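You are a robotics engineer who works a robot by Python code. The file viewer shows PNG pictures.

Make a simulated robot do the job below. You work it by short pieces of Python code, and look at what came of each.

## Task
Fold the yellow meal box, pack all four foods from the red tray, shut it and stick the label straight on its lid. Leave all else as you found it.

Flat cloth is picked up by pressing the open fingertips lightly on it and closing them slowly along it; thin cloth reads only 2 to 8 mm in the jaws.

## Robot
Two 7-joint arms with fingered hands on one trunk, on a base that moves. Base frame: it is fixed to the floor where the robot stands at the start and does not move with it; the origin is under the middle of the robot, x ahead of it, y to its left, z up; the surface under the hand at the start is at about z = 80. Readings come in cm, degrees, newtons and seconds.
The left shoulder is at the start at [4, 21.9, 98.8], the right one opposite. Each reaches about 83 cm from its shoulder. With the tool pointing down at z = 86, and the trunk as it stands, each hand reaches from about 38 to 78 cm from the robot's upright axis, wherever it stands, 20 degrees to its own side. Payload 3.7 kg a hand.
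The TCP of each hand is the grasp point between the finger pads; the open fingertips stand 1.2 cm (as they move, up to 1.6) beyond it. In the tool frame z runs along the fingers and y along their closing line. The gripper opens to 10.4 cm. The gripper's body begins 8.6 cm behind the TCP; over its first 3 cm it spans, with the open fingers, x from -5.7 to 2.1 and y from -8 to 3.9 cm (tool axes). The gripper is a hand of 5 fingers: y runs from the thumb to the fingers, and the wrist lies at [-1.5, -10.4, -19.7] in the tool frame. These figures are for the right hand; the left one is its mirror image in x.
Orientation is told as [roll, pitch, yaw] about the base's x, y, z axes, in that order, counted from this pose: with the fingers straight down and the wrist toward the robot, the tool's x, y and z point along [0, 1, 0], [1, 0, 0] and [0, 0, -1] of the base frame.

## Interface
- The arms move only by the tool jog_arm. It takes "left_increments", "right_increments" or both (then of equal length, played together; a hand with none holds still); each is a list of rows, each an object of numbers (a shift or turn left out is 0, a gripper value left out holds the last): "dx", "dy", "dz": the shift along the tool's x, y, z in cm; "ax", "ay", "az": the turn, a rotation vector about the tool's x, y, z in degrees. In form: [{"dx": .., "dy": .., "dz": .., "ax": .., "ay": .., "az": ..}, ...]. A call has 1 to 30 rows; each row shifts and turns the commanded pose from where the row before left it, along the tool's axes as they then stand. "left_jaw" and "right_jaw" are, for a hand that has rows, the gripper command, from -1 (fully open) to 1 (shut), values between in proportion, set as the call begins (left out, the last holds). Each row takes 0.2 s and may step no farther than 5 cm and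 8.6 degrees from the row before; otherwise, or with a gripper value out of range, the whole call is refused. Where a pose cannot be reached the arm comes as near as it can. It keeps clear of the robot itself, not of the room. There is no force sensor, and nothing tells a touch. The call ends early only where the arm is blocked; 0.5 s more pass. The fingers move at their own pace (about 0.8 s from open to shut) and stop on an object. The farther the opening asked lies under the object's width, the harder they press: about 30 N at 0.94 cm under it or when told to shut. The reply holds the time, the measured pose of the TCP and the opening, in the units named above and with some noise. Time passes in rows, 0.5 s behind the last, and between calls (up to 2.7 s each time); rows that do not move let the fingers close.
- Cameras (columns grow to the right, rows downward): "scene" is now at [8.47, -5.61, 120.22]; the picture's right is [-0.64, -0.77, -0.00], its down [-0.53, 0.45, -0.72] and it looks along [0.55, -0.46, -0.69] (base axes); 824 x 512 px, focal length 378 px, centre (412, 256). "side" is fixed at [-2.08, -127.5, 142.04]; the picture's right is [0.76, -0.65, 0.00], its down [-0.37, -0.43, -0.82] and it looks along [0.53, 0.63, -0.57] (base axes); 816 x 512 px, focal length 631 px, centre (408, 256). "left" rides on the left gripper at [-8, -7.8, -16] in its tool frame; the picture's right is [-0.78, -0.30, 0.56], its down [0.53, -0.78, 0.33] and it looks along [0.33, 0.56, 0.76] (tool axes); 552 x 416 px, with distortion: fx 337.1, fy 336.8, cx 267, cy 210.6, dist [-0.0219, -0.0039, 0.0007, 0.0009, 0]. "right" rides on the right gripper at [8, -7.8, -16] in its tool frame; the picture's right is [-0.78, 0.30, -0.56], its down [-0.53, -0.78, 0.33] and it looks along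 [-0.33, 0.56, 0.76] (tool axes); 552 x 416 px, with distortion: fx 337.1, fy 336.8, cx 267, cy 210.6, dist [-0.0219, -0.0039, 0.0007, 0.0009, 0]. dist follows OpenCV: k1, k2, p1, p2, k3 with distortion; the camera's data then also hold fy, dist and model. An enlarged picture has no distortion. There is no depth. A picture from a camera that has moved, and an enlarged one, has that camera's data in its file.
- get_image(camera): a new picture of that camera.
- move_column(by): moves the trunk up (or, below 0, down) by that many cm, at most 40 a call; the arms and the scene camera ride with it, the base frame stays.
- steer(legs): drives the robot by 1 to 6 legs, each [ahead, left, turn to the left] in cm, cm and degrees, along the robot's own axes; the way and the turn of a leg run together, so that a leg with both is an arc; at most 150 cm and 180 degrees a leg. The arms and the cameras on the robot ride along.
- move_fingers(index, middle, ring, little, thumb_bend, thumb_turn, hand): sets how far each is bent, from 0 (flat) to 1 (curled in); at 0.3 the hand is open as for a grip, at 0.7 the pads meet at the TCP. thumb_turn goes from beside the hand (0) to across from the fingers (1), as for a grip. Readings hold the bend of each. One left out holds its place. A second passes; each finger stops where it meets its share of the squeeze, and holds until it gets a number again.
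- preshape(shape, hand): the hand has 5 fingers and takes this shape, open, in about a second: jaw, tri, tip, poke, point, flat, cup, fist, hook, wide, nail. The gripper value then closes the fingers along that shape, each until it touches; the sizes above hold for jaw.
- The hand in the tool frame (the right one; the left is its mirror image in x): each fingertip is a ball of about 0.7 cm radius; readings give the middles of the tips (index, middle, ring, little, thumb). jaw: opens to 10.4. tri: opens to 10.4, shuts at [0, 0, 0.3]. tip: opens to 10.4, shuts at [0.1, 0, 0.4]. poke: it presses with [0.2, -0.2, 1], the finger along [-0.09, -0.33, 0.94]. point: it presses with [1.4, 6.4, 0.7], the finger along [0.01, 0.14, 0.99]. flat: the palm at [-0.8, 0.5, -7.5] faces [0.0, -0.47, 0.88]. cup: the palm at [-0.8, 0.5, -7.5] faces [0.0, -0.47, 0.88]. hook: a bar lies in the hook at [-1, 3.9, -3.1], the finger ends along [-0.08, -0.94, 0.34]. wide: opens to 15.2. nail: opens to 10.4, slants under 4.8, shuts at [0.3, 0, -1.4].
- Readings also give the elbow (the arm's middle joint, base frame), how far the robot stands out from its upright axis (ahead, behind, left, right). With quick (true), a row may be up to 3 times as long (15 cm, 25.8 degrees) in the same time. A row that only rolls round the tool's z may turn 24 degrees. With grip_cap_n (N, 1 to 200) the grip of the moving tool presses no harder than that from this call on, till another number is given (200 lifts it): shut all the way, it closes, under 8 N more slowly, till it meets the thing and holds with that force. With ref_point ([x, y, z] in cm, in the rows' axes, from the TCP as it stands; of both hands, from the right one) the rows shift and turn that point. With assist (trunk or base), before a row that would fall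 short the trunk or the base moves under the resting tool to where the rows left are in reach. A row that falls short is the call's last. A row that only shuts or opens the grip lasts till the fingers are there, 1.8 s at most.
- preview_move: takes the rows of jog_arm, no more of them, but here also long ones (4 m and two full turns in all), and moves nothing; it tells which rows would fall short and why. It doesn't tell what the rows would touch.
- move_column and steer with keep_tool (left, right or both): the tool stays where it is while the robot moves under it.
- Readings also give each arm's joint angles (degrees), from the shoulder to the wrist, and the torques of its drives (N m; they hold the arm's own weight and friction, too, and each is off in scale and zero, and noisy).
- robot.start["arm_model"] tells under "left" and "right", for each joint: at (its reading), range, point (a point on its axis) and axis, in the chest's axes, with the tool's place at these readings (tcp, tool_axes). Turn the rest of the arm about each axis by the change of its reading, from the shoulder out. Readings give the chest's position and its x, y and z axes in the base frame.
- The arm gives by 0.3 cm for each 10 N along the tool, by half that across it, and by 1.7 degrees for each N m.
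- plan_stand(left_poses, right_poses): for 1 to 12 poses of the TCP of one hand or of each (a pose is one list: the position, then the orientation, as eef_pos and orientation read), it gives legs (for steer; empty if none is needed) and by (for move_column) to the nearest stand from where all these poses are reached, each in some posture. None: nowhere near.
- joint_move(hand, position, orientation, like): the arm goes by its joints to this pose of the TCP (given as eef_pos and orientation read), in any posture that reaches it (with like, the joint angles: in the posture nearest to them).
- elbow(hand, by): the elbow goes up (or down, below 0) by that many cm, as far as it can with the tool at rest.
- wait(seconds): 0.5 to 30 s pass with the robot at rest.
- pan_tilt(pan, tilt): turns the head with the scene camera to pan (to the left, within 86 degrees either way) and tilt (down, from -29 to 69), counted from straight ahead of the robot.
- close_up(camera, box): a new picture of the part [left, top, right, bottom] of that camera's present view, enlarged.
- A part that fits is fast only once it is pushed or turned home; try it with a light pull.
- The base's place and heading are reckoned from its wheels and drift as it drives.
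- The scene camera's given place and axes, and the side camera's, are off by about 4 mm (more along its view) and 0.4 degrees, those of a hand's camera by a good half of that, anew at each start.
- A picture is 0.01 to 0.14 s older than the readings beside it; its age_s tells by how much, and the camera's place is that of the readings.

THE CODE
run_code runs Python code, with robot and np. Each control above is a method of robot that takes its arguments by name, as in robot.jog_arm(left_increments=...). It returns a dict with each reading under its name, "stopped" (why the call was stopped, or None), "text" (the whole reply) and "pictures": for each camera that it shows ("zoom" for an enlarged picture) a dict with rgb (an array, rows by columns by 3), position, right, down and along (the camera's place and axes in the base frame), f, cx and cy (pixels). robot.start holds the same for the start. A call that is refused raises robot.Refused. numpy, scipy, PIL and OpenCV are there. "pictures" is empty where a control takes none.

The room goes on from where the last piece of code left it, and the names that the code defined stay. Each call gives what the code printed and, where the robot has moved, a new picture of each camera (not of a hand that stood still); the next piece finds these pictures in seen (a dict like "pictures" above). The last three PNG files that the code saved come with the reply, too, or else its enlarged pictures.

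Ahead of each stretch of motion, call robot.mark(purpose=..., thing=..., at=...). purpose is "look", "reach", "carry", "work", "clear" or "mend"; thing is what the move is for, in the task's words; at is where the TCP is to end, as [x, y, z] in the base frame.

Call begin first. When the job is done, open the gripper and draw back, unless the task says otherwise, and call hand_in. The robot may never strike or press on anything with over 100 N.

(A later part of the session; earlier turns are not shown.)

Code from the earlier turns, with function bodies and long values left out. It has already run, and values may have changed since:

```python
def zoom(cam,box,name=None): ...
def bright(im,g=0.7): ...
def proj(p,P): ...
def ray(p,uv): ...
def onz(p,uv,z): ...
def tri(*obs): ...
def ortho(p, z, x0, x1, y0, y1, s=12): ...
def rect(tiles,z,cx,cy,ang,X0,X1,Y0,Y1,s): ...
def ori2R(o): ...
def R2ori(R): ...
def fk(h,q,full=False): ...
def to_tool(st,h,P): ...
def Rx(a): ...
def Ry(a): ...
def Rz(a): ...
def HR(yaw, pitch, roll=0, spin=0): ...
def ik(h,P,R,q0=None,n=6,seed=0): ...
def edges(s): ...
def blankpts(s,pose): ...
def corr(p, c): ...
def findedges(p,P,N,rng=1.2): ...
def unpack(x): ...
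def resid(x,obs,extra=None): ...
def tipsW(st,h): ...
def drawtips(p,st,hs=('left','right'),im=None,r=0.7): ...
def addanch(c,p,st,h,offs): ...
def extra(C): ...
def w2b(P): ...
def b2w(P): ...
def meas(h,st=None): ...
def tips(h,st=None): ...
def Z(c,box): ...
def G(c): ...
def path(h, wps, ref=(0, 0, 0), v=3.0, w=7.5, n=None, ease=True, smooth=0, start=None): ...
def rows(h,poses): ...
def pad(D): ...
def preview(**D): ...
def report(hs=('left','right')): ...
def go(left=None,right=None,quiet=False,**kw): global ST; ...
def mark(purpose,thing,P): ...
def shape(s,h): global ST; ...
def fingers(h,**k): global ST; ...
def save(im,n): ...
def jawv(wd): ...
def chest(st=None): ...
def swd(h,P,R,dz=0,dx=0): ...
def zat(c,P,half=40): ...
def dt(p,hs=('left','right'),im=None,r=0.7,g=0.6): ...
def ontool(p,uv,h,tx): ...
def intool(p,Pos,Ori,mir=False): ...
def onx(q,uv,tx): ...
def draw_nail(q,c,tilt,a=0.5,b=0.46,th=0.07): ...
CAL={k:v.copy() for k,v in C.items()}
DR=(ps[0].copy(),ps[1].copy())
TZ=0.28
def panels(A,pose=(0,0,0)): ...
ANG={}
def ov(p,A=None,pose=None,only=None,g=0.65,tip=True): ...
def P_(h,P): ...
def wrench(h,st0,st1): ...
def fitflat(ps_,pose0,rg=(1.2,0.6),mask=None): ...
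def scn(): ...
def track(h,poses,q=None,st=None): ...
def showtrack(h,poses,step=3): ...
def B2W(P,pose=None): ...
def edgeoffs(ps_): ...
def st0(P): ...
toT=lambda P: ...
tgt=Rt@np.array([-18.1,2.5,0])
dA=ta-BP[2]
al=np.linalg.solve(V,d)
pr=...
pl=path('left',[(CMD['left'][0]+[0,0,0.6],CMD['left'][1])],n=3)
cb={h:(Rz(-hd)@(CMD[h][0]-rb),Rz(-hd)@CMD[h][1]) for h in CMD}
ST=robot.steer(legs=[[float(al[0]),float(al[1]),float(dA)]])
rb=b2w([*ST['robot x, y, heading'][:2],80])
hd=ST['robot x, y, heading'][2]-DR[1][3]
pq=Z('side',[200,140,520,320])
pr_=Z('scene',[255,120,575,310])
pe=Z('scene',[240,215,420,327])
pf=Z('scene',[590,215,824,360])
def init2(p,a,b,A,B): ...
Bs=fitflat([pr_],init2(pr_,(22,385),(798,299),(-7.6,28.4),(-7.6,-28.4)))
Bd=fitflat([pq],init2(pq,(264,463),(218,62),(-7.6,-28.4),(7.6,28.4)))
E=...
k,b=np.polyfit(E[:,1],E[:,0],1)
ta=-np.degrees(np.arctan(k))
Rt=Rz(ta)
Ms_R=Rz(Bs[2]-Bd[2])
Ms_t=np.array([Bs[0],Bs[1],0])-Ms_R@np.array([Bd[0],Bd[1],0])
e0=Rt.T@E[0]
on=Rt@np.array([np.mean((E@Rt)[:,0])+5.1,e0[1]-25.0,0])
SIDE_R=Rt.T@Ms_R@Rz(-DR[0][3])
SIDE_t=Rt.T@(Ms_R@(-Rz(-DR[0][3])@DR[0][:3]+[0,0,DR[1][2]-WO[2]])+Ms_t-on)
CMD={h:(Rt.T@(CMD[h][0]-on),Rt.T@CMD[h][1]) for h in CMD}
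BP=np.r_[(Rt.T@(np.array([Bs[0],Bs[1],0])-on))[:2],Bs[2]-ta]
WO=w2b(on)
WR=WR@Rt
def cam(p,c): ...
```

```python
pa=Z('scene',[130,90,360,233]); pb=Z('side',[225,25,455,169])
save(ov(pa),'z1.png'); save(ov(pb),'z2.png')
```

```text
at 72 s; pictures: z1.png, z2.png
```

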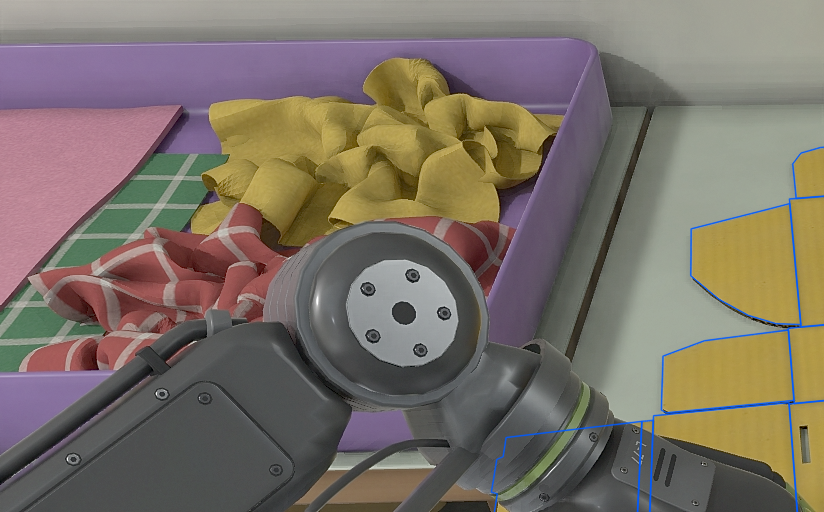

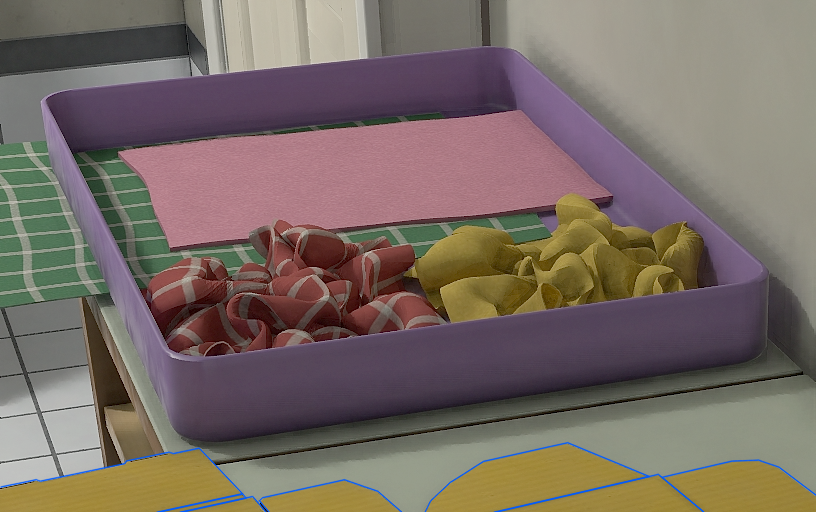

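```python
print('tub rim',tri((pa,(594,47)),(pb,(766,274))),'foot',onz(pb,(195,443),0).round(1),onz(pb,(758,357),0).round(1),onz(pb,(172,425),0).round(1),'rimfront',[onz(pb,(180,357),z).round(1) for z in (7,8)],'wall',onz(pa,(760,103),0).round(1))
BIAS={'left':np.array([-0.1,0.2,-0.1]),'right':np.array([-0.4,0.45,0.0])}
MIDL=np.array([1.07,5.92,0.43]); IDXR=np.array([0.0,5.72,0.31])
Rl=HR(5,-7); Rr=HR(3,6)
cl=B2W((9.6,22.6,0)); cr=B2W((9.6,-23.0,0)); print(cl,cr)
pl=path('left',[(P_('left',(-1,7,4.5)),HR(-84,0)),(P_('left',cl+[-3,-2,4.0]),HR(-8,-6)),(P_('left',cl+[0,0,2.2]),Rl),(P_('left',cl+[0,0,0.72]),Rl)],ref=MIDL,n=18,smooth=1)
pr=path('right',[(P_('right',cr+[-4,0,4.5]),Rr),(P_('right',cr+[0,0,2.2]),Rr),(P_('right',cr+[0,0,0.72]),Rr)],ref=IDXR,n=18,smooth=1)
showtrack('left',pl);showtrack('right',pr); preview(left=pl,right=pr)
```

```text
tub rim (array([57.74531092, 28.38177223,  5.88135718]), [0.33, 0.33]) foot [18.  28.7  0. ] [57.6 28.9  0. ] [17.1 32.1  0. ] rimfront [array([17.4, 26.2,  7. ]), array([17. , 23.8,  8. ])] wall [59.8 16.9  0. ]
[20.68751559 21.67959372  0.        ] [ 26.45848392 -23.55375597   0.        ]
0 [ 63.  36. -58.  82.  94. -77. -50.] elb [-24.  39.  17.] wr [-1. 22. 22.] e 0.0 swd 48.5
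3 [ 65.  40. -57.  88.  90. -74. -33.] elb [-25.  42.  18.] wr [-2. 24. 25.] e 0.0 swd 46.6
6 [ 66.  41. -58.  88.  81. -71. -16.] elb [-25.  42.  19.] wr [-2. 25. 25.] e 0.0 swd 46.9
9 [ 69.  40. -60.  84.  71. -70.   2.] elb [-24.  41.  19.] wr [-1. 24. 25.] e 0.0 swd 48.0
12 [ 72.  35. -62.  76.  61. -72.  19.] elb [-22.  39.  20.] wr [ 2. 23. 26.] e 0.0 swd 50.5
15 [ 75.  27. -64.  62.  53. -73.  32.] elb [-20.  35.  21.] wr [ 6. 21. 25.] e 0.0 swd 54.5
17 [ 74.  23. -65.  54.  50. -71.  35.] elb [-20.  33.  20.] wr [ 7. 21. 23.] e 0.0 swd 56.1
0 [ 59.  42. -81. 138.   6. -77.  73.] elb [-29. -41.  15.] wr [-28. -12.  19.] e 0.0 swd 25.9
3 [ 63.  46. -78. 128.  18. -68.  70.] elb [-30. -43.  18.] wr [-21. -15.  20.] e 0.0 swd 30.6
6 [ 68.  47. -77. 115.  29. -61.  63.] elb [-29. -43.  20.] wr [-15. -18.  21.] e 0.0 swd 36.4
9 [ 72.  45. -77.  98.  41. -56.  53.] elb [-28. -42.  21.] wr [ -8. -21.  21.] e 0.0 swd 43.0
12 [ 76.  39. -78.  78.  52. -53.  40.] elb [-25. -40.  22.] wr [ -0. -24.  22.] e 0.0 swd 50.1
15 [ 79.  26. -77.  48.  63. -48.  22.] elb [-22. -34.  22.] wr [  7. -26.  22.] e 0.0 swd 57.4
17 [ 78.  18. -75.  32.  67. -43.  11.] elb [-20. -30.  22.] wr [  9. -26.  19.] e 0.0 swd 59.8
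18 every row is in reach
left fingertips at the last pose, as now bent (base frame): [[60.9, -15.4, 81.8], [61.2, -13.8, 81.6], [62.0, -12.2, 82.0], [62.3, -10.7, 83.9], [49.8, -11.8, 83.2]]
right fingertips at the last pose, as now bent (base frame): [[51.1, -58.2, 80.8], [44.5, -57.1, 85.1], [43.7, -58.5, 85.9], [43.2, -59.5, 86.6], [40.0, -54.8, 79.7]]
at 72 s; pictures: scene, side
```

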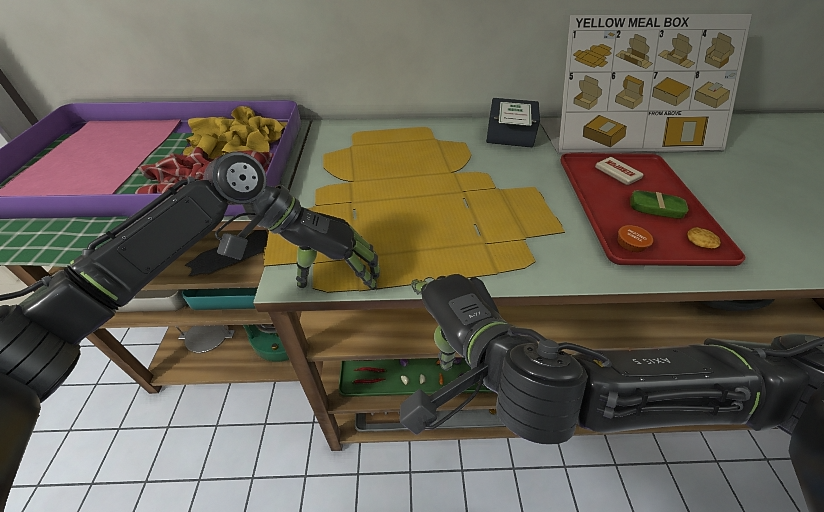

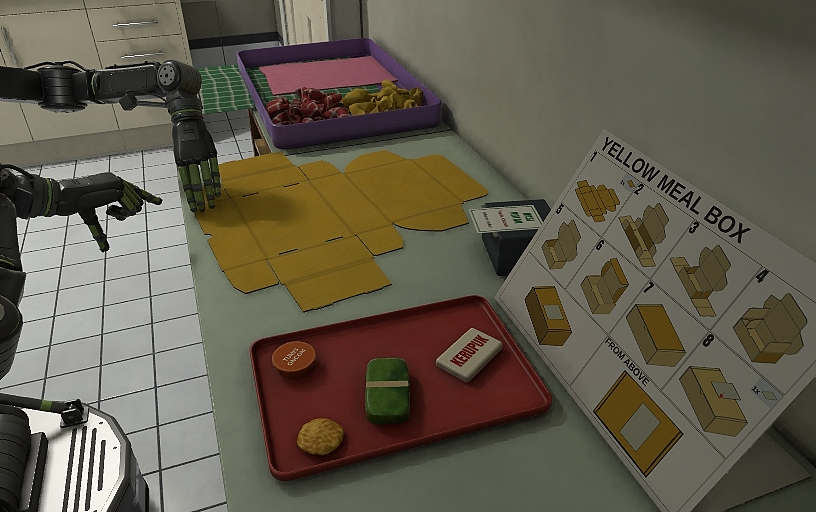

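```python
mark('reach','yellow meal box',pr[-1][0])
fingers('right',thumb_turn=0.25)
print((pr[-1][0]+np.array(ST['right_fingertips'])@pr[-1][1].T).round(1))
assert (pr[-1][0]+pr[-1][1]@np.array(ST['right_fingertips'][4]))[2]>1.6
go(pl,pr)
save(ov(Z('scene',[255,120,575,310])),'z2.png'); save(ov(zat('left',tips('left')[1],90)),'z1.png'); save(ov(zat('right',tips('right')[0],90)),'z3.png')
```

```text
right [0.31, 0.93, 0.95, 0.96, 0.29, 0.61] [[0.0, 5.72, 0.31], [-0.84, -0.44, -4.68], [-2.54, -0.73, -5.43], [-3.57, -0.79, -6.24], [6.05, -5.85, -1.34]]
[[ 26.9 -24.    0.7]
 [ 20.3 -25.2   5. ]
 [ 20.  -26.9   5.8]
 [ 19.9 -27.9   6.6]
 [ 14.9 -18.6   1.2]]
Traceback (most recent call last):
  File "code50", line 5, in <module>
    assert (pr[-1][0]+pr[-1][1]@np.array(ST['right_fingertips'][4]))[2]>1.6
           ^^^^^^^^^^^^^^^^^^^^^^^^^^^^^^^^^^^^^^^^^^^^^^^^^^^^^^^^^^^^^^^^
AssertionError
at 73 s; pictures: scene, right, side
```

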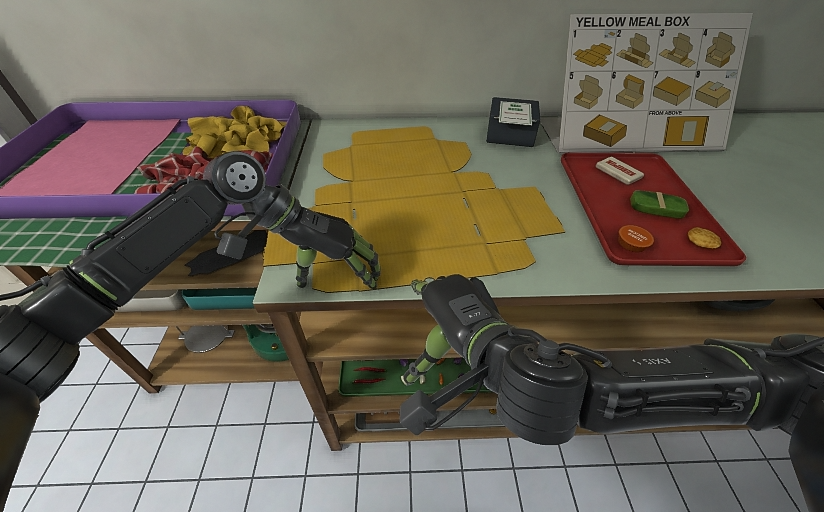

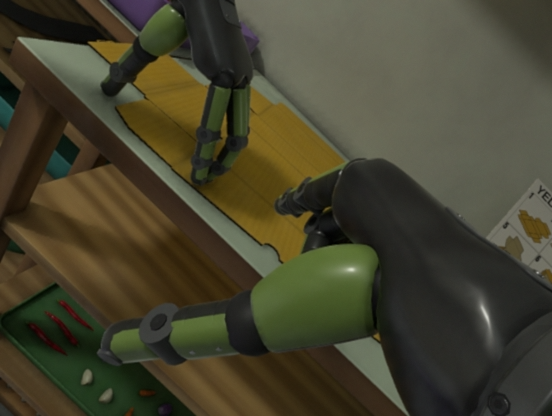

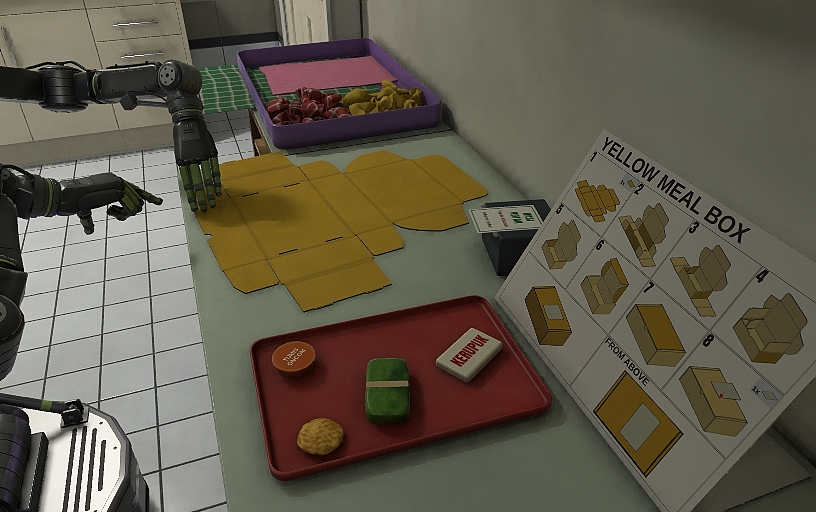

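```python
Rr=HR(3,6,8)
pr=path('right',[(P_('right',cr+[-4,0,4.5]),Rr),(P_('right',cr+[0,0,2.2]),Rr),(P_('right',cr+[0,0,0.72]),Rr)],ref=IDXR,n=18,smooth=1)
print(swd('right',*pr[-1]))
go(pl,pr); print(ST['right_fingertips'])
save(ov(Z('scene',[255,120,575,310])),'z2.png'); save(ov(zat('left',tips('left')[1],90)),'z1.png'); save(ov(zat('right',tips('right')[0],90)),'z3.png')
```

```text
60.150001327808816
left tcp [14.89 19.89  2.74] err [-0.19 -0.01  0.77] [-1.6 -0.6 -0. ] w 9.88 q [73.6, 25.4, -63.1, 58.3, 50.8, -72.0, 36.2] elb [-20.  34.  20.]
    tips [[20.65, 19.77, 1.86], [20.61, 21.46, 1.66], [20.56, 23.1, 2.04], [20.41, 24.72, 3.88], [9.03, 19.38, 3.21]] tq [16.32, 1.19, 5.32, 2.45, -0.28, 0.66, 0.1]
right tcp [ 20.67 -24.1    0.38] err [-0.48  0.16 -0.05] [ 0.1 -0.1 -0.1] w 13.25 q [76.0, 21.7, -71.1, 34.6, 73.3, -42.9, 9.0] elb [-21. -32.  21.]
    tips [[26.38, -23.85, 0.67], [19.81, -25.62, 4.82], [19.54, -27.42, 5.29], [19.45, -28.56, 5.94], [15.35, -15.47, 5.94]] tq [28.5, 0.12, 3.21, 2.72, -0.21, 0.85, 0.06]
[[0.0, 5.72, 0.31], [-0.84, -0.44, -4.68], [-2.54, -0.73, -5.43], [-3.57, -0.79, -6.24], [9.58, -4.39, -4.75]]
at 78 s; pictures: scene, right, left, side, z2.png, z1.png, z3.png
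```

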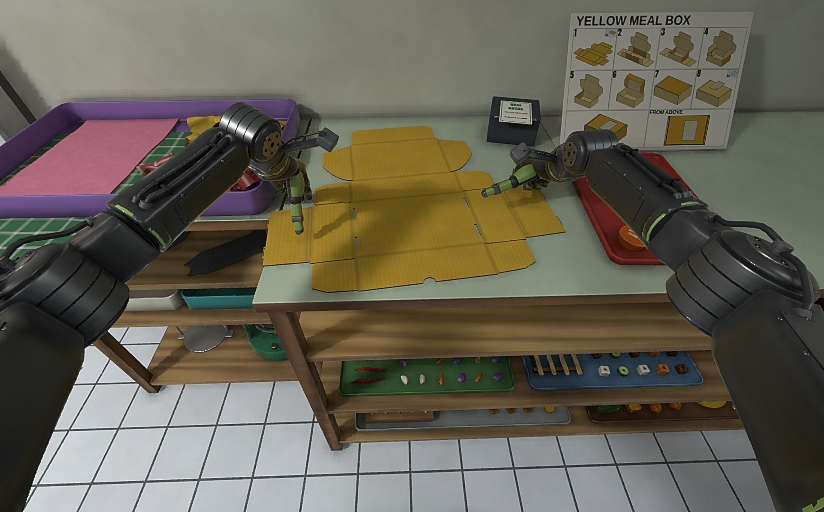

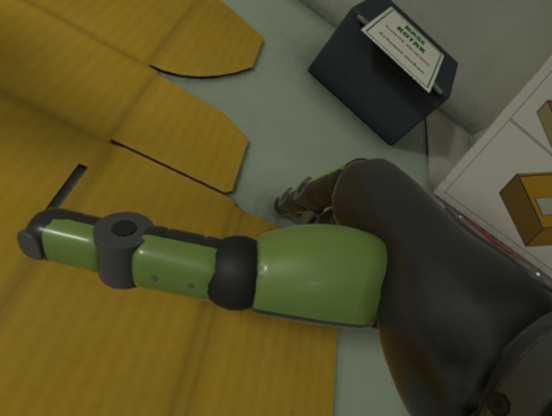

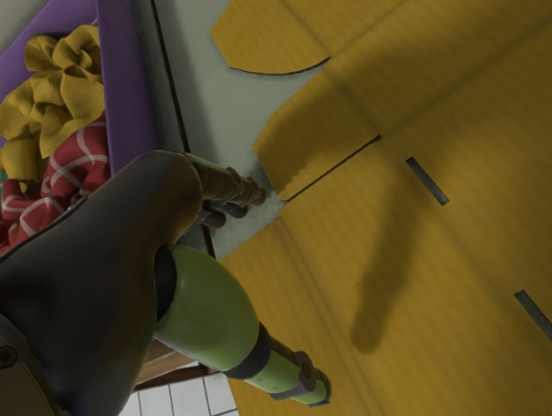

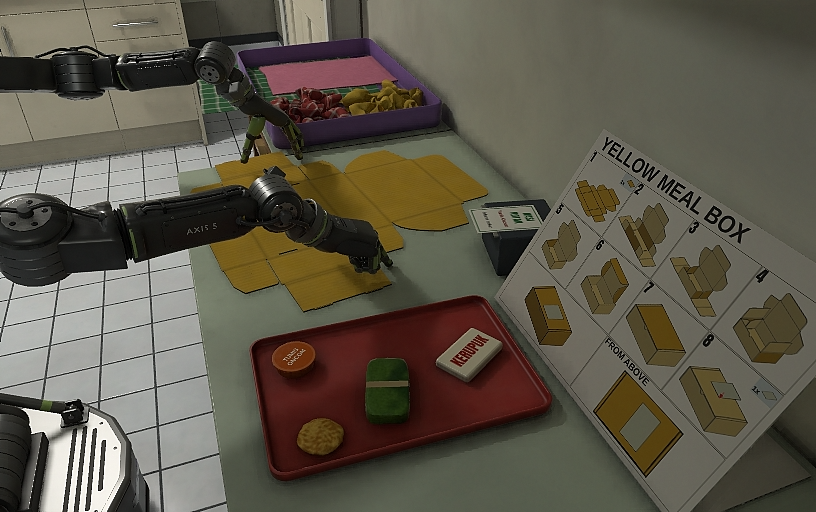

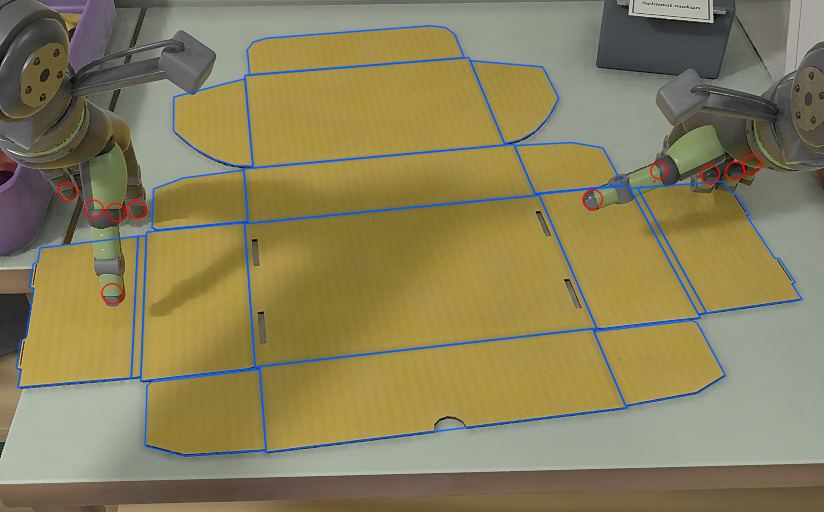

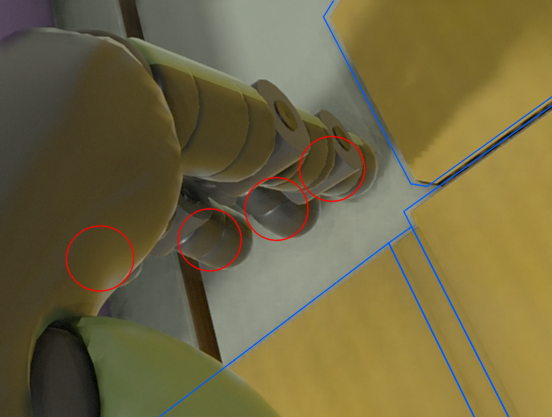

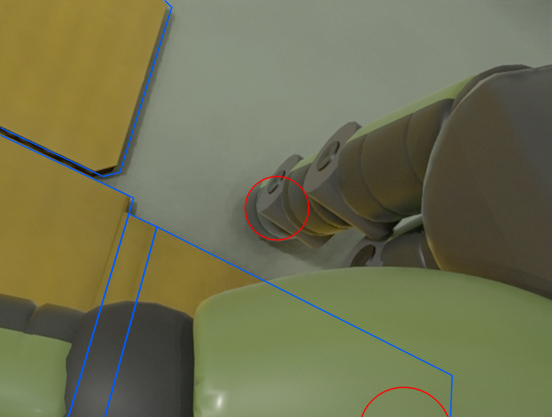

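```python
def sync(*hs):
    for h in hs or ('left','right'): CMD[h]=meas(h); BIAS[h]=np.zeros(3)
sync()
Rl=CMD['left'][1]; Rr=CMD['right'][1]; tl=tips('left')[1]; tr=tips('right')[0]
pl=path('left',[((tl[0],tl[1],0.68),Rl)],ref=MIDL,n=2)
pl+=path('left',[((18.6,tl[1],0.68),Rl)],ref=MIDL,n=4,start=pl[-1],ease=False)
pr=path('right',[((tr[0]-0.5,tr[1],0.66),Rr)],ref=IDXR,n=1)
pr+=path('right',[((19.3,tr[1],0.66),Rr)],ref=IDXR,n=5,start=pr[-1],ease=False)
pl+=path('left',[((8.35,tl[1],0.68),Rl)],ref=MIDL,n=9,start=pl[-1])
pr+=path('right',[((8.35,tr[1],0.66),Rr)],ref=IDXR,n=9,start=pr[-1])
mark('carry','yellow meal box: slide its front over the table edge',pr[-1][0])
go(pl,pr)
pr_=Z('scene',[215,140,605,385]); BP=np.array([0,-1,0.]); save(ov(pr_),'z2.png')
```

```text
left tcp [ 2.64 19.86  1.92] err [ 0.01 -0.05  0.11] [-0.1 -0.2  0. ] w 9.84 q [64.1, 42.7, -62.9, 97.7, 48.0, -81.5, 55.4] elb [-26.  42.  18.]
    tips [[8.41, 19.74, 1.06], [8.45, 21.46, 0.92], [8.31, 23.07, 1.24], [8.16, 24.69, 3.07], [-3.21, 19.35, 2.37]] tq [11.7, 1.99, 5.48, 2.15, 0.04, 0.05, 0.17]
right tcp [  2.39 -23.98   0.46] err [-0.24  0.12  0.09] [ 0.1 -0.1  0. ] w 13.33 q [66.5, 56.4, -75.6, 101.6, 49.2, -51.1, 53.0] elb [-33. -47.  21.]
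    tips [[8.21, -23.7, 0.87], [1.53, -25.51, 4.9], [1.26, -27.31, 5.37], [1.17, -28.45, 6.01], [-2.94, -15.37, 6.03]] tq [18.72, 2.48, 5.47, 1.95, -0.46, 0.59, -0.06]
at 82 s; pictures: scene, right, left, side, z2.png
```

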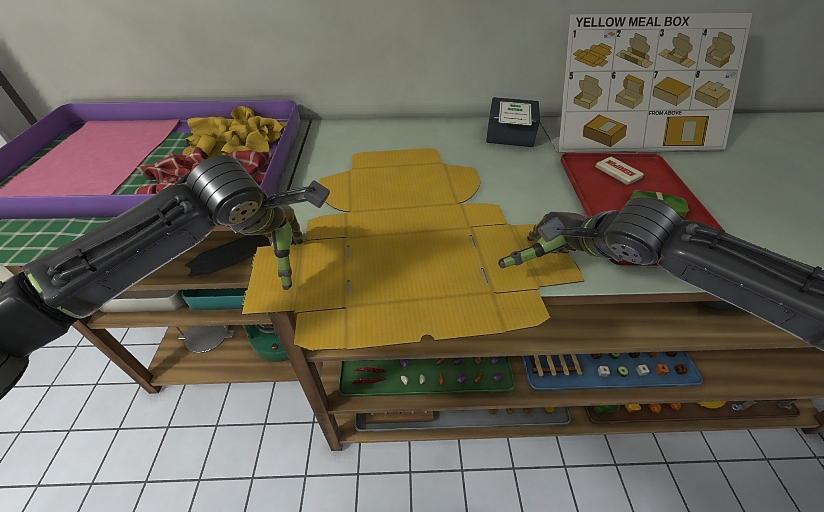

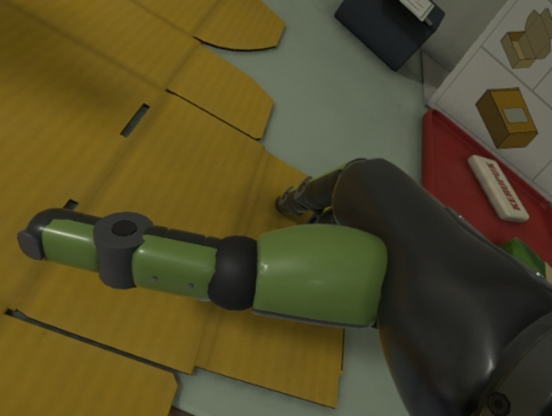

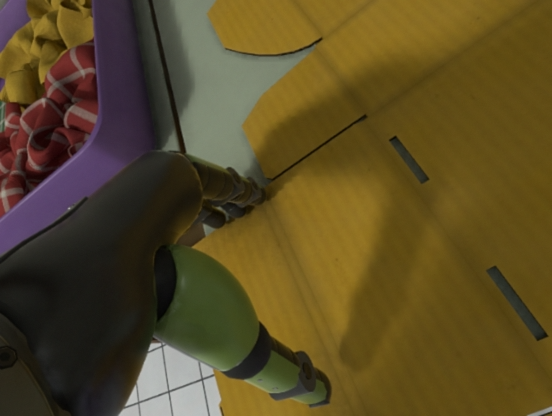

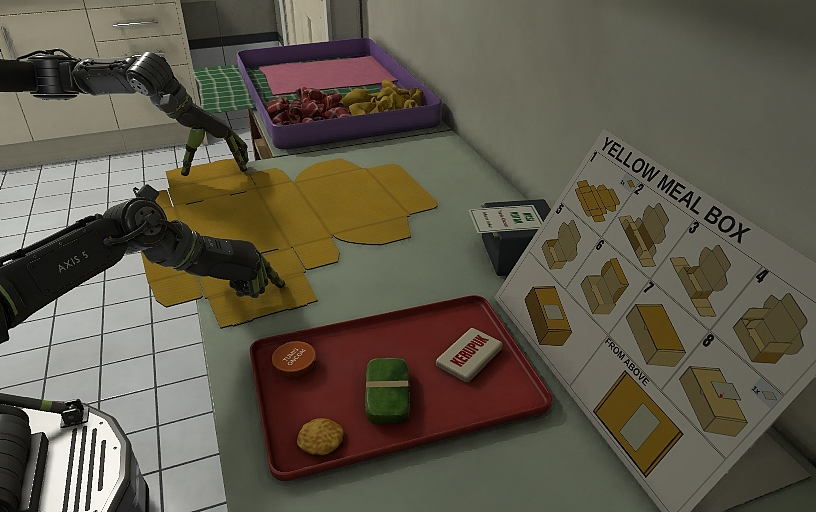

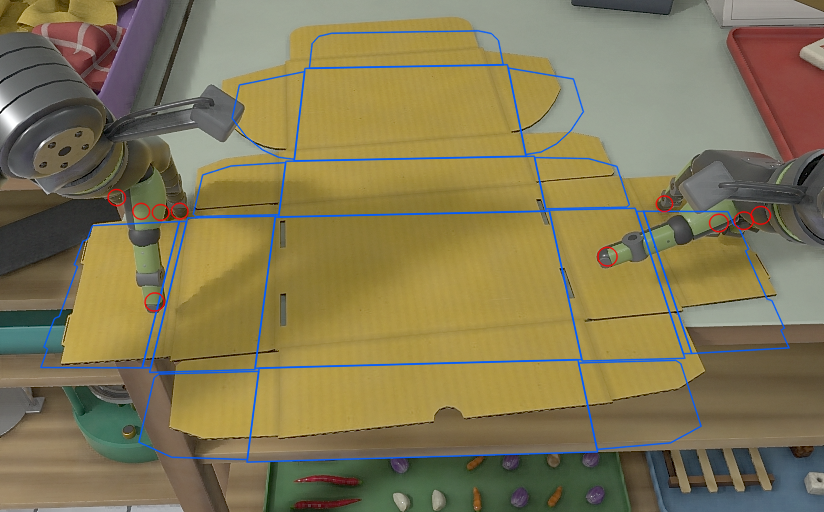

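```python
BP=fitflat([pr_],init2(pr_,(62,364),(775,295),(-7.6,28.4),(-7.6,-28.4)),mask=lambda P:P[0]>-7)
fitflat([Z('side',[140,140,460,340])],BP,mask=lambda P:P[0]>-7)
save(ov(pr_),'z2.png'); save(ov(zat('left',tips('left')[1],90)),'z1.png')
print([Rz(-BP[2])@(t-[BP[0],BP[1],0]) for t in (tips('left')[1],tips('right')[0])])
```

```text
fit [ 2.78 -1.51  5.13] 100 0.013000000000000001
fit [ 2.73 -1.55  5.18] 109 0.014000000000000002
[array([ 7.70066534, 22.37262833,  0.91865068]), array([  3.4184174 , -22.58746231,   0.86867454])]
at 82 s; pictures: z2.png, z1.png
```

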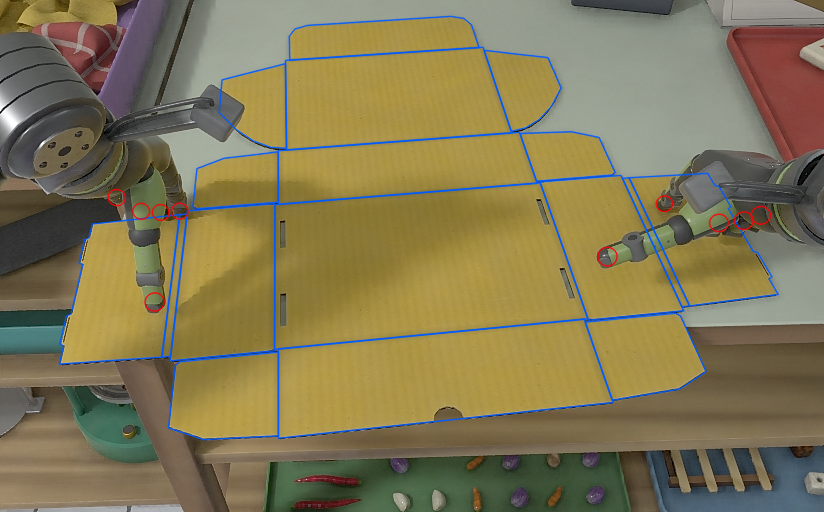

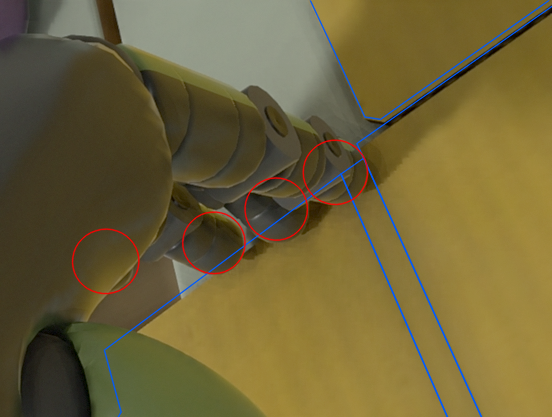

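```python
BIAS['right']=np.array([-0.15,0.12,0.12]); y=tips('right')[0][1]; c=B2W((9.4,-22.6,0)); print(c)
pr=path('right',[(P_('right',(8.6,y,2.0)),Rr),(P_('right',(c[0],c[1],2.0)),Rr),(P_('right',(c[0],c[1],0.42)),Rr)],ref=IDXR,n=7,smooth=0,v=2)
pr+=path('right',[(P_('right',(7.55,c[1]-0.4,0.36)),Rr)],ref=IDXR,n=7,start=pr[-1])
pl=path('left',[(CMD['left'][0]+[0,0,-0.2],CMD['left'][1])],n=2)
mark('mend','yellow meal box: slide its front over the table edge',pr[-1][0])
go(pl,pr)
pr_=Z('scene',[215,140,605,385]); BP=fitflat([pr_],[0,-0.9,-1.5],rg=(1.8,1.0,0.6),mask=lambda P:P[0]>-7); save(ov(pr_),'z2.png')
```

```text
[ 14.16427014 -23.17577227   0.        ]
left tcp [ 2.62 19.91  1.89] err [-0.01 -0.    0.28] [ 0.1 -0.6  0. ] w 9.83 q [63.8, 42.8, -63.0, 97.7, 47.6, -81.1, 55.5] elb [-26.  43.  18.]
    tips [[8.4, 19.79, 1.07], [8.39, 21.53, 0.81], [8.3, 23.12, 1.26], [8.13, 24.73, 3.09], [-3.23, 19.39, 2.3]] tq [10.55, 1.6, 4.67, 1.21, 0.01, -0.11, 0.2]
right tcp [ 1.890e+00 -2.372e+01  1.000e-02] err [-0.09  0.23  0.06] [ 0.1 -0.4 -0.2] w 13.39 q [65.0, 56.6, -75.1, 102.7, 47.4, -51.0, 54.2] elb [-33. -47.  20.]
    tips [[7.78, -23.37, 0.52], [1.0, -25.25, 4.45], [0.72, -27.05, 4.91], [0.62, -28.19, 5.55], [-3.44, -15.09, 5.55]] tq [16.64, 2.58, 4.88, 1.71, -0.26, 0.24, -0.08]
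fit [ 0.02 -0.64 -1.64] 99 0.009
at 85 s; pictures: scene, right, side, z2.png
```

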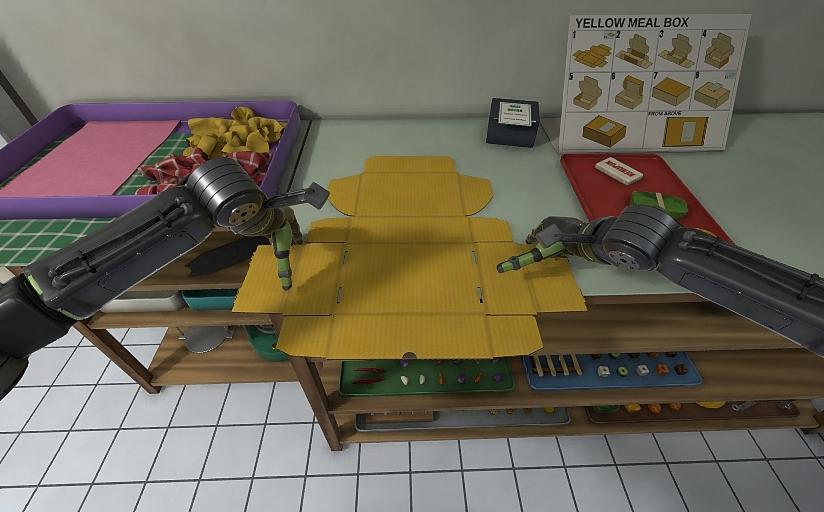

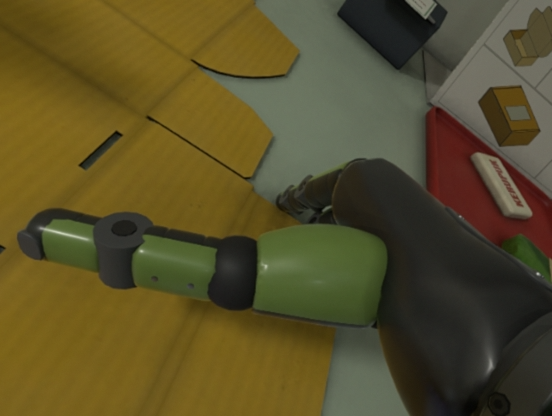

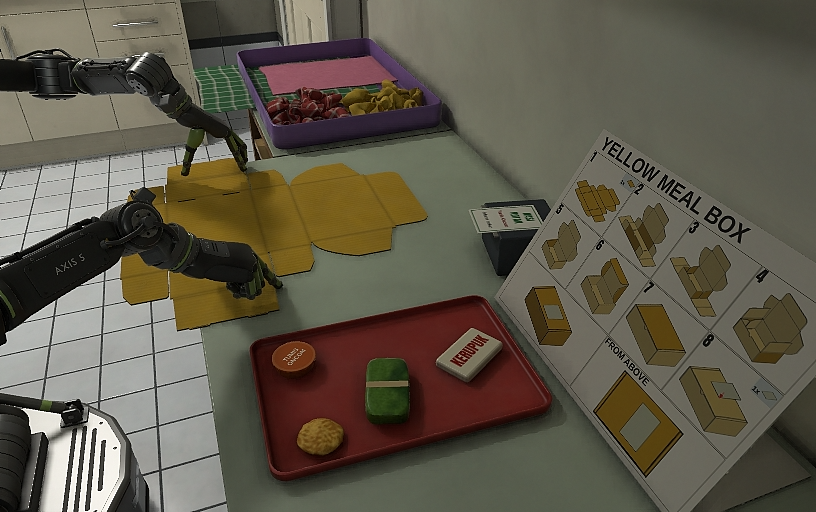

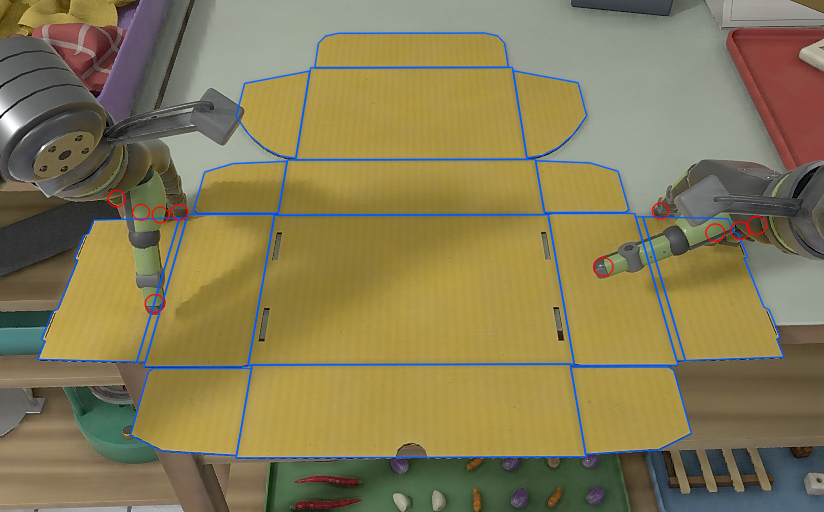

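```python
def RB(yaw,pitch,roll=0,spin=0): return Rz(BP[2])@HR(yaw,pitch,roll,spin)
def PB(h,P): return B2W(P)-BIAS[h]
BIAS['left']=np.array([0,-0.03,0.08])
TK=np.array([0.07,-4.05,-0.25])
def fwall(th,Y,r=6.5,n=0.85):
    t=np.radians(th); return (-8.2-r*np.cos(t)-n*np.sin(t),Y,0.14+r*np.sin(t)-n*np.cos(t))
pl=path('left',[(CMD['left'][0]+[0,0,2.5],CMD['left'][1]),(PB('left',(-0.5,12.5,4.0)),RB(-82,-1)),(PB('left',(-0.5,12,2.2)),RB(-90,0))],n=16,smooth=1)
pl+=path('left',[(PB('left',(-0.5,12,0.15)),RB(-90,0))],n=3,start=pl[-1])
Rr=RB(15,45); c0=CMD['right'][0]+CMD['right'][1]@TK
pr=path('right',[(c0+[-0.5,0,3.5],CMD['right'][1]),(PB('right',(-12,-9,5)),RB(12,25)),(PB('right',(-18.3,-4,2.5)),RB(15,42)),(PB('right',(-18.0,-4,-1.5)),Rr),(PB('right',(-14.7,-4,-1.4)),Rr)],ref=TK,n=19,smooth=1,v=2.6)
showtrack('right',pr,2); preview(left=pl,right=pr)
print([(Rz(-BP[2])@(p+r@TK-[BP[0],BP[1],0])).round(1).tolist() for p,r in pr])
```

```text
0 [ 66.  57. -75. 103.  50. -52.  53.] elb [-33. -47.  21.] wr [-10. -29.  19.] e 0.0 swd 41.3
2 [ 68.  58. -74. 109.  47. -55.  56.] elb [-34. -47.  21.] wr [-12. -27.  21.] e 0.0 swd 38.9
4 [ 66.  57. -74. 117.  37. -59.  64.] elb [-33. -47.  21.] wr [-16. -24.  21.] e 0.0 swd 35.2
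6 [ 64.  55. -75. 125.  27. -65.  71.] elb [-33. -46.  20.] wr [-19. -20.  21.] e 0.0 swd 31.8
8 [ 63.  50. -76. 131.  18. -73.  75.] elb [-31. -45.  18.] wr [-22. -17.  20.] e 0.0 swd 29.0
10 [ 61.  45. -79. 136.   7. -81.  77.] elb [-30. -42.  17.] wr [-26. -13.  19.] e 0.0 swd 26.6
12 [ 54.  41. -86. 141. -12. -86.  80.] elb [-30. -41.  13.] wr [-31. -12.  16.] e 0.0 swd 24.5
14 [ 48.  38. -94. 141. -33. -88.  83.] elb [-31. -39.  10.] wr [-35. -10.  12.] e 0.0 swd 24.4
16 [ 44.  38. -97. 135. -42. -84.  88.] elb [-32. -39.   9.] wr [-35. -10.   8.] e 0.0 swd 27.3
18 [ 47.  38. -96. 131. -39. -80.  90.] elb [-32. -39.  10.] wr [-32. -10.   8.] e 0.0 swd 29.1
18 [ 47.  38. -96. 131. -39. -80.  90.] elb [-32. -39.  10.] wr [-32. -10.   8.] e 0.0 swd 29.1
19 every row is in reach
left fingertips at the last pose, as now bent (base frame): [[35.7, -21.3, 79.8], [37.3, -22.0, 79.7], [38.8, -22.8, 80.1], [40.3, -23.0, 82.0], [40.7, -10.7, 79.9]]
right fingertips at the last pose, as now bent (base frame): [[26.7, -26.6, 85.3], [18.7, -26.6, 84.3], [17.7, -28.1, 84.7], [17.0, -29.2, 85.1], [17.1, -15.9, 81.5]]
[[-1.6, -23.5, 1.1], [-2.0, -23.1, 2.5], [-2.9, -22.1, 3.3], [-4.0, -20.5, 3.6], [-5.1, -18.8, 3.8], [-6.3, -17.2, 4.0], [-7.4, -15.5, 4.2], [-8.6, -13.9, 4.3], [-9.7, -12.2, 4.5], [-10.8, -10.6, 4.7], [-12.1, -9.1, 4.6], [-13.5, -7.8, 4.2], [-15.1, -6.6, 3.6], [-16.6, -5.3, 3.0], [-17.7, -4.4, 2.0], [-17.9, -4.1, 0.4], [-17.2, -4.1, -1.1], [-15.9, -4.1, -1.6], [-14.5, -4.1, -1.5]]
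at 85 s; pictures: scene, side
```

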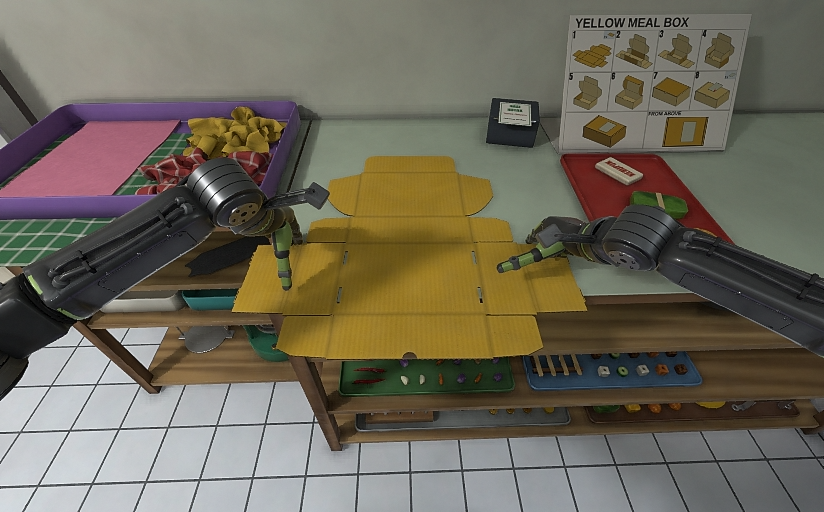

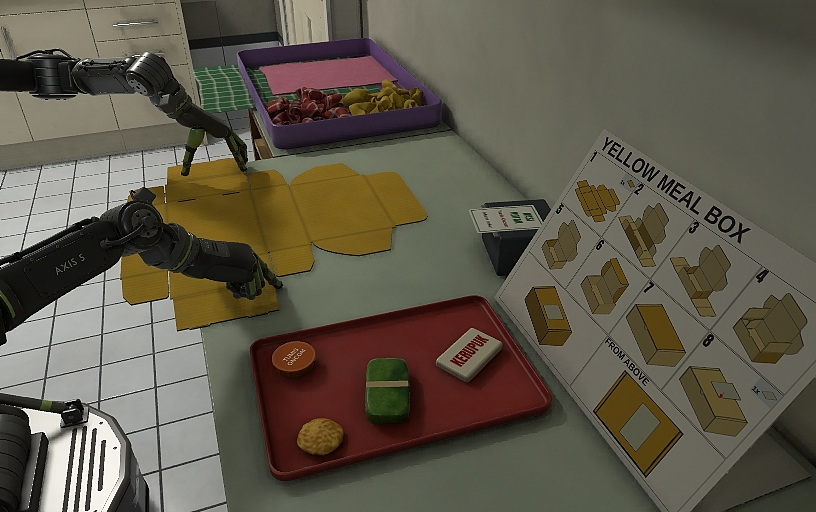

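```python
mark('reach','yellow meal box: front wall',pr[-1][0])
go(pl[:10],pr[:10],right_jaw=-1,quiet=True)
go(pl[10:],pr[10:],right_jaw=jawv(6.5)); print(ST['right_fingertips'])
save(ov(Z('side',[60,140,380,340])),'z1.png')
```

```text
left tcp [-0.17 11.33  1.28] err [-0.04 -0.07  1.21] [-2.  -0.7 -0.1] w 9.71 q [64.2, 32.9, -58.5, 75.0, 96.7, -77.0, -57.5] elb [-23.  38.  17.]
    tips [[-0.95, 5.54, 1.23], [0.77, 5.41, 1.09], [2.36, 5.29, 1.59], [3.91, 5.53, 3.47], [0.01, 17.3, 0.97]] tq [5.55, 0.29, -0.24, 0.88, -1.2, -0.25, 0.06]
right tcp [-11.81  -3.48   1.27] err [-0.15  0.22  0.1 ] [-0.2  0.2 -0.2] w 6.45 q [48.8, 37.1, -97.4, 131.2, -37.7, -81.8, 90.1] elb [-31. -39.  10.]
    tips [[-9.17, -2.87, 4.06], [-15.13, -5.12, 4.28], [-15.5, -6.93, 4.78], [-15.8, -8.14, 5.11], [-14.73, -4.15, -1.53]] tq [13.92, 1.31, 3.99, 4.08, -1.44, 0.04, 0.04]
[[-0.01, 3.89, -0.07], [-0.84, -0.44, -4.68], [-2.52, -0.64, -5.57], [-3.63, -0.81, -6.21], [0.02, -4.1, -0.12]]
at 91 s; pictures: scene, right, left, side, z1.png
```

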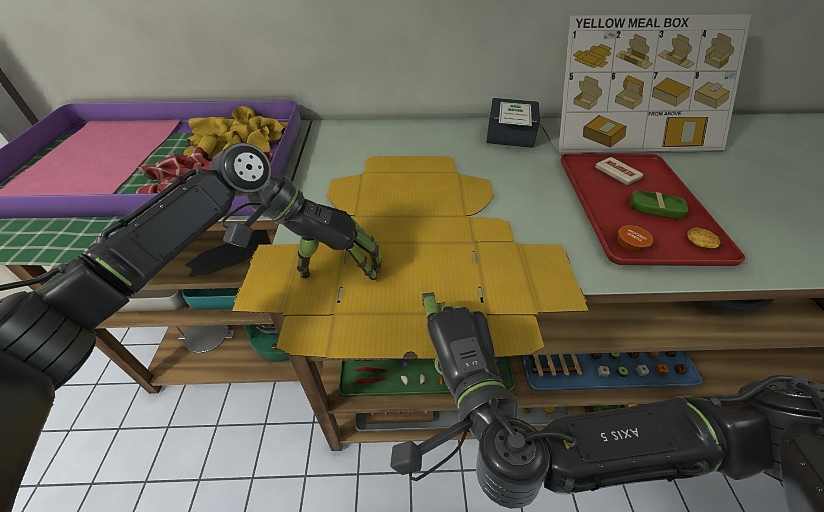

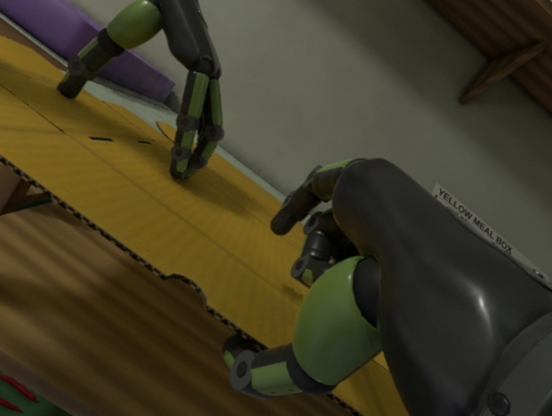

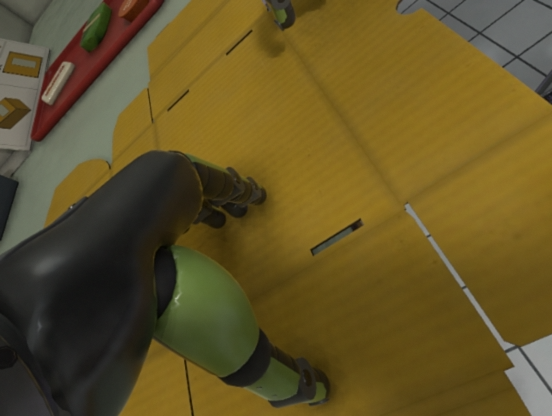

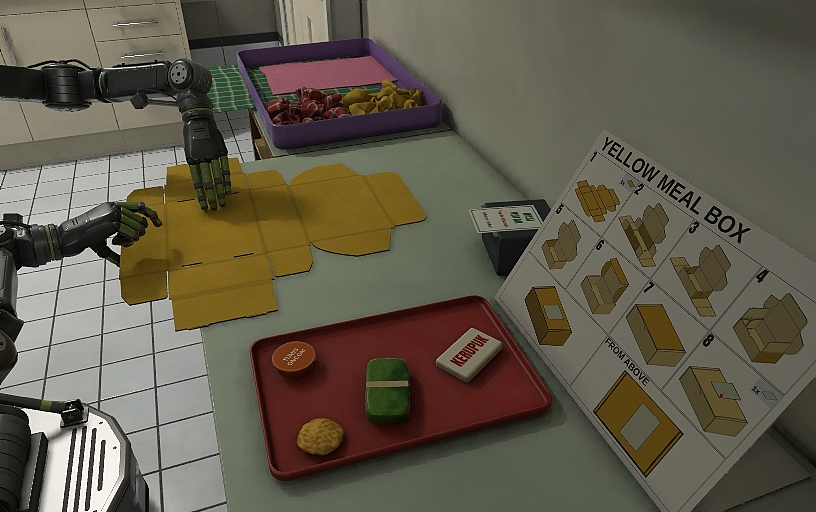

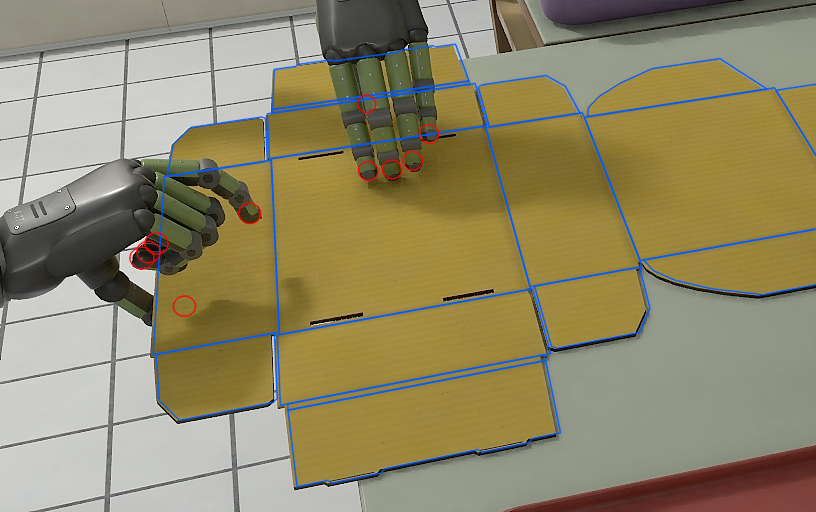

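```python
TK=np.array([0.02,-4.1,-0.12]); BIAS['right']=np.array([-0.15,0.2,0.1])
pr=path('right',[(PB('right',fwall(t,-4)),RB(15,45-0.1*t)) for t in range(0,109,9)],ref=TK,v=1.3)
print(len(pr),[round(swd('right',*p),1) for p in pr])
mark('work','yellow meal box: front wall',pr[-1][0])
go(right=pr); print(ST['right_fingertips']); report(('left',))
ANG['f']=108
save(ov(Z('side',[100,140,340,330])),'z1.png'); save(ov(Z('left',[200,0,552,416])),'z2.png')
```

```text
12 [np.float64(28.6), np.float64(27.7), np.float64(26.9), np.float64(26.5), np.float64(26.3), np.float64(26.4), np.float64(26.8), np.float64(27.4), np.float64(28.3), np.float64(29.4), np.float64(30.5), np.float64(31.1)]
right tcp [-3.67 -3.59  8.9 ] err [-0.1   0.27  0.21] [-0.2  0.3  0.1] w 6.44 q [65.3, 35.7, -81.5, 126.9, 1.8, -76.7, 77.8] elb [-26. -39.  17.]
    tips [[-0.57, -2.86, 11.13], [-6.37, -5.1, 12.54], [-6.63, -6.89, 13.17], [-6.85, -8.08, 13.61], [-7.05, -4.24, 6.98]] tq [20.22, 0.12, 6.18, 1.5, -1.97, 0.11, -0.06]
[[-0.01, 3.89, -0.07], [-0.84, -0.44, -4.68], [-2.52, -0.64, -5.57], [-3.63, -0.81, -6.21], [0.16, -3.92, -0.32]]
left tcp [ 0.15 11.31  1.26] err [ 0.28 -0.09  1.19] [-1.5 -0.8  0.3] w 9.55 q [64.5, 32.8, -58.8, 75.1, 96.1, -77.0, -56.6] elb [-23.  38.  16.]
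    tips [[-0.59, 5.52, 1.16], [1.19, 5.17, 1.05], [2.72, 5.29, 1.51], [4.27, 5.52, 3.4], [0.23, 17.12, 1.03]] tq [5.71, 0.02, -0.46, 1.39, -0.99, -0.92, 0.0]
at 97 s; pictures: scene, right, side, z1.png, z2.png
```

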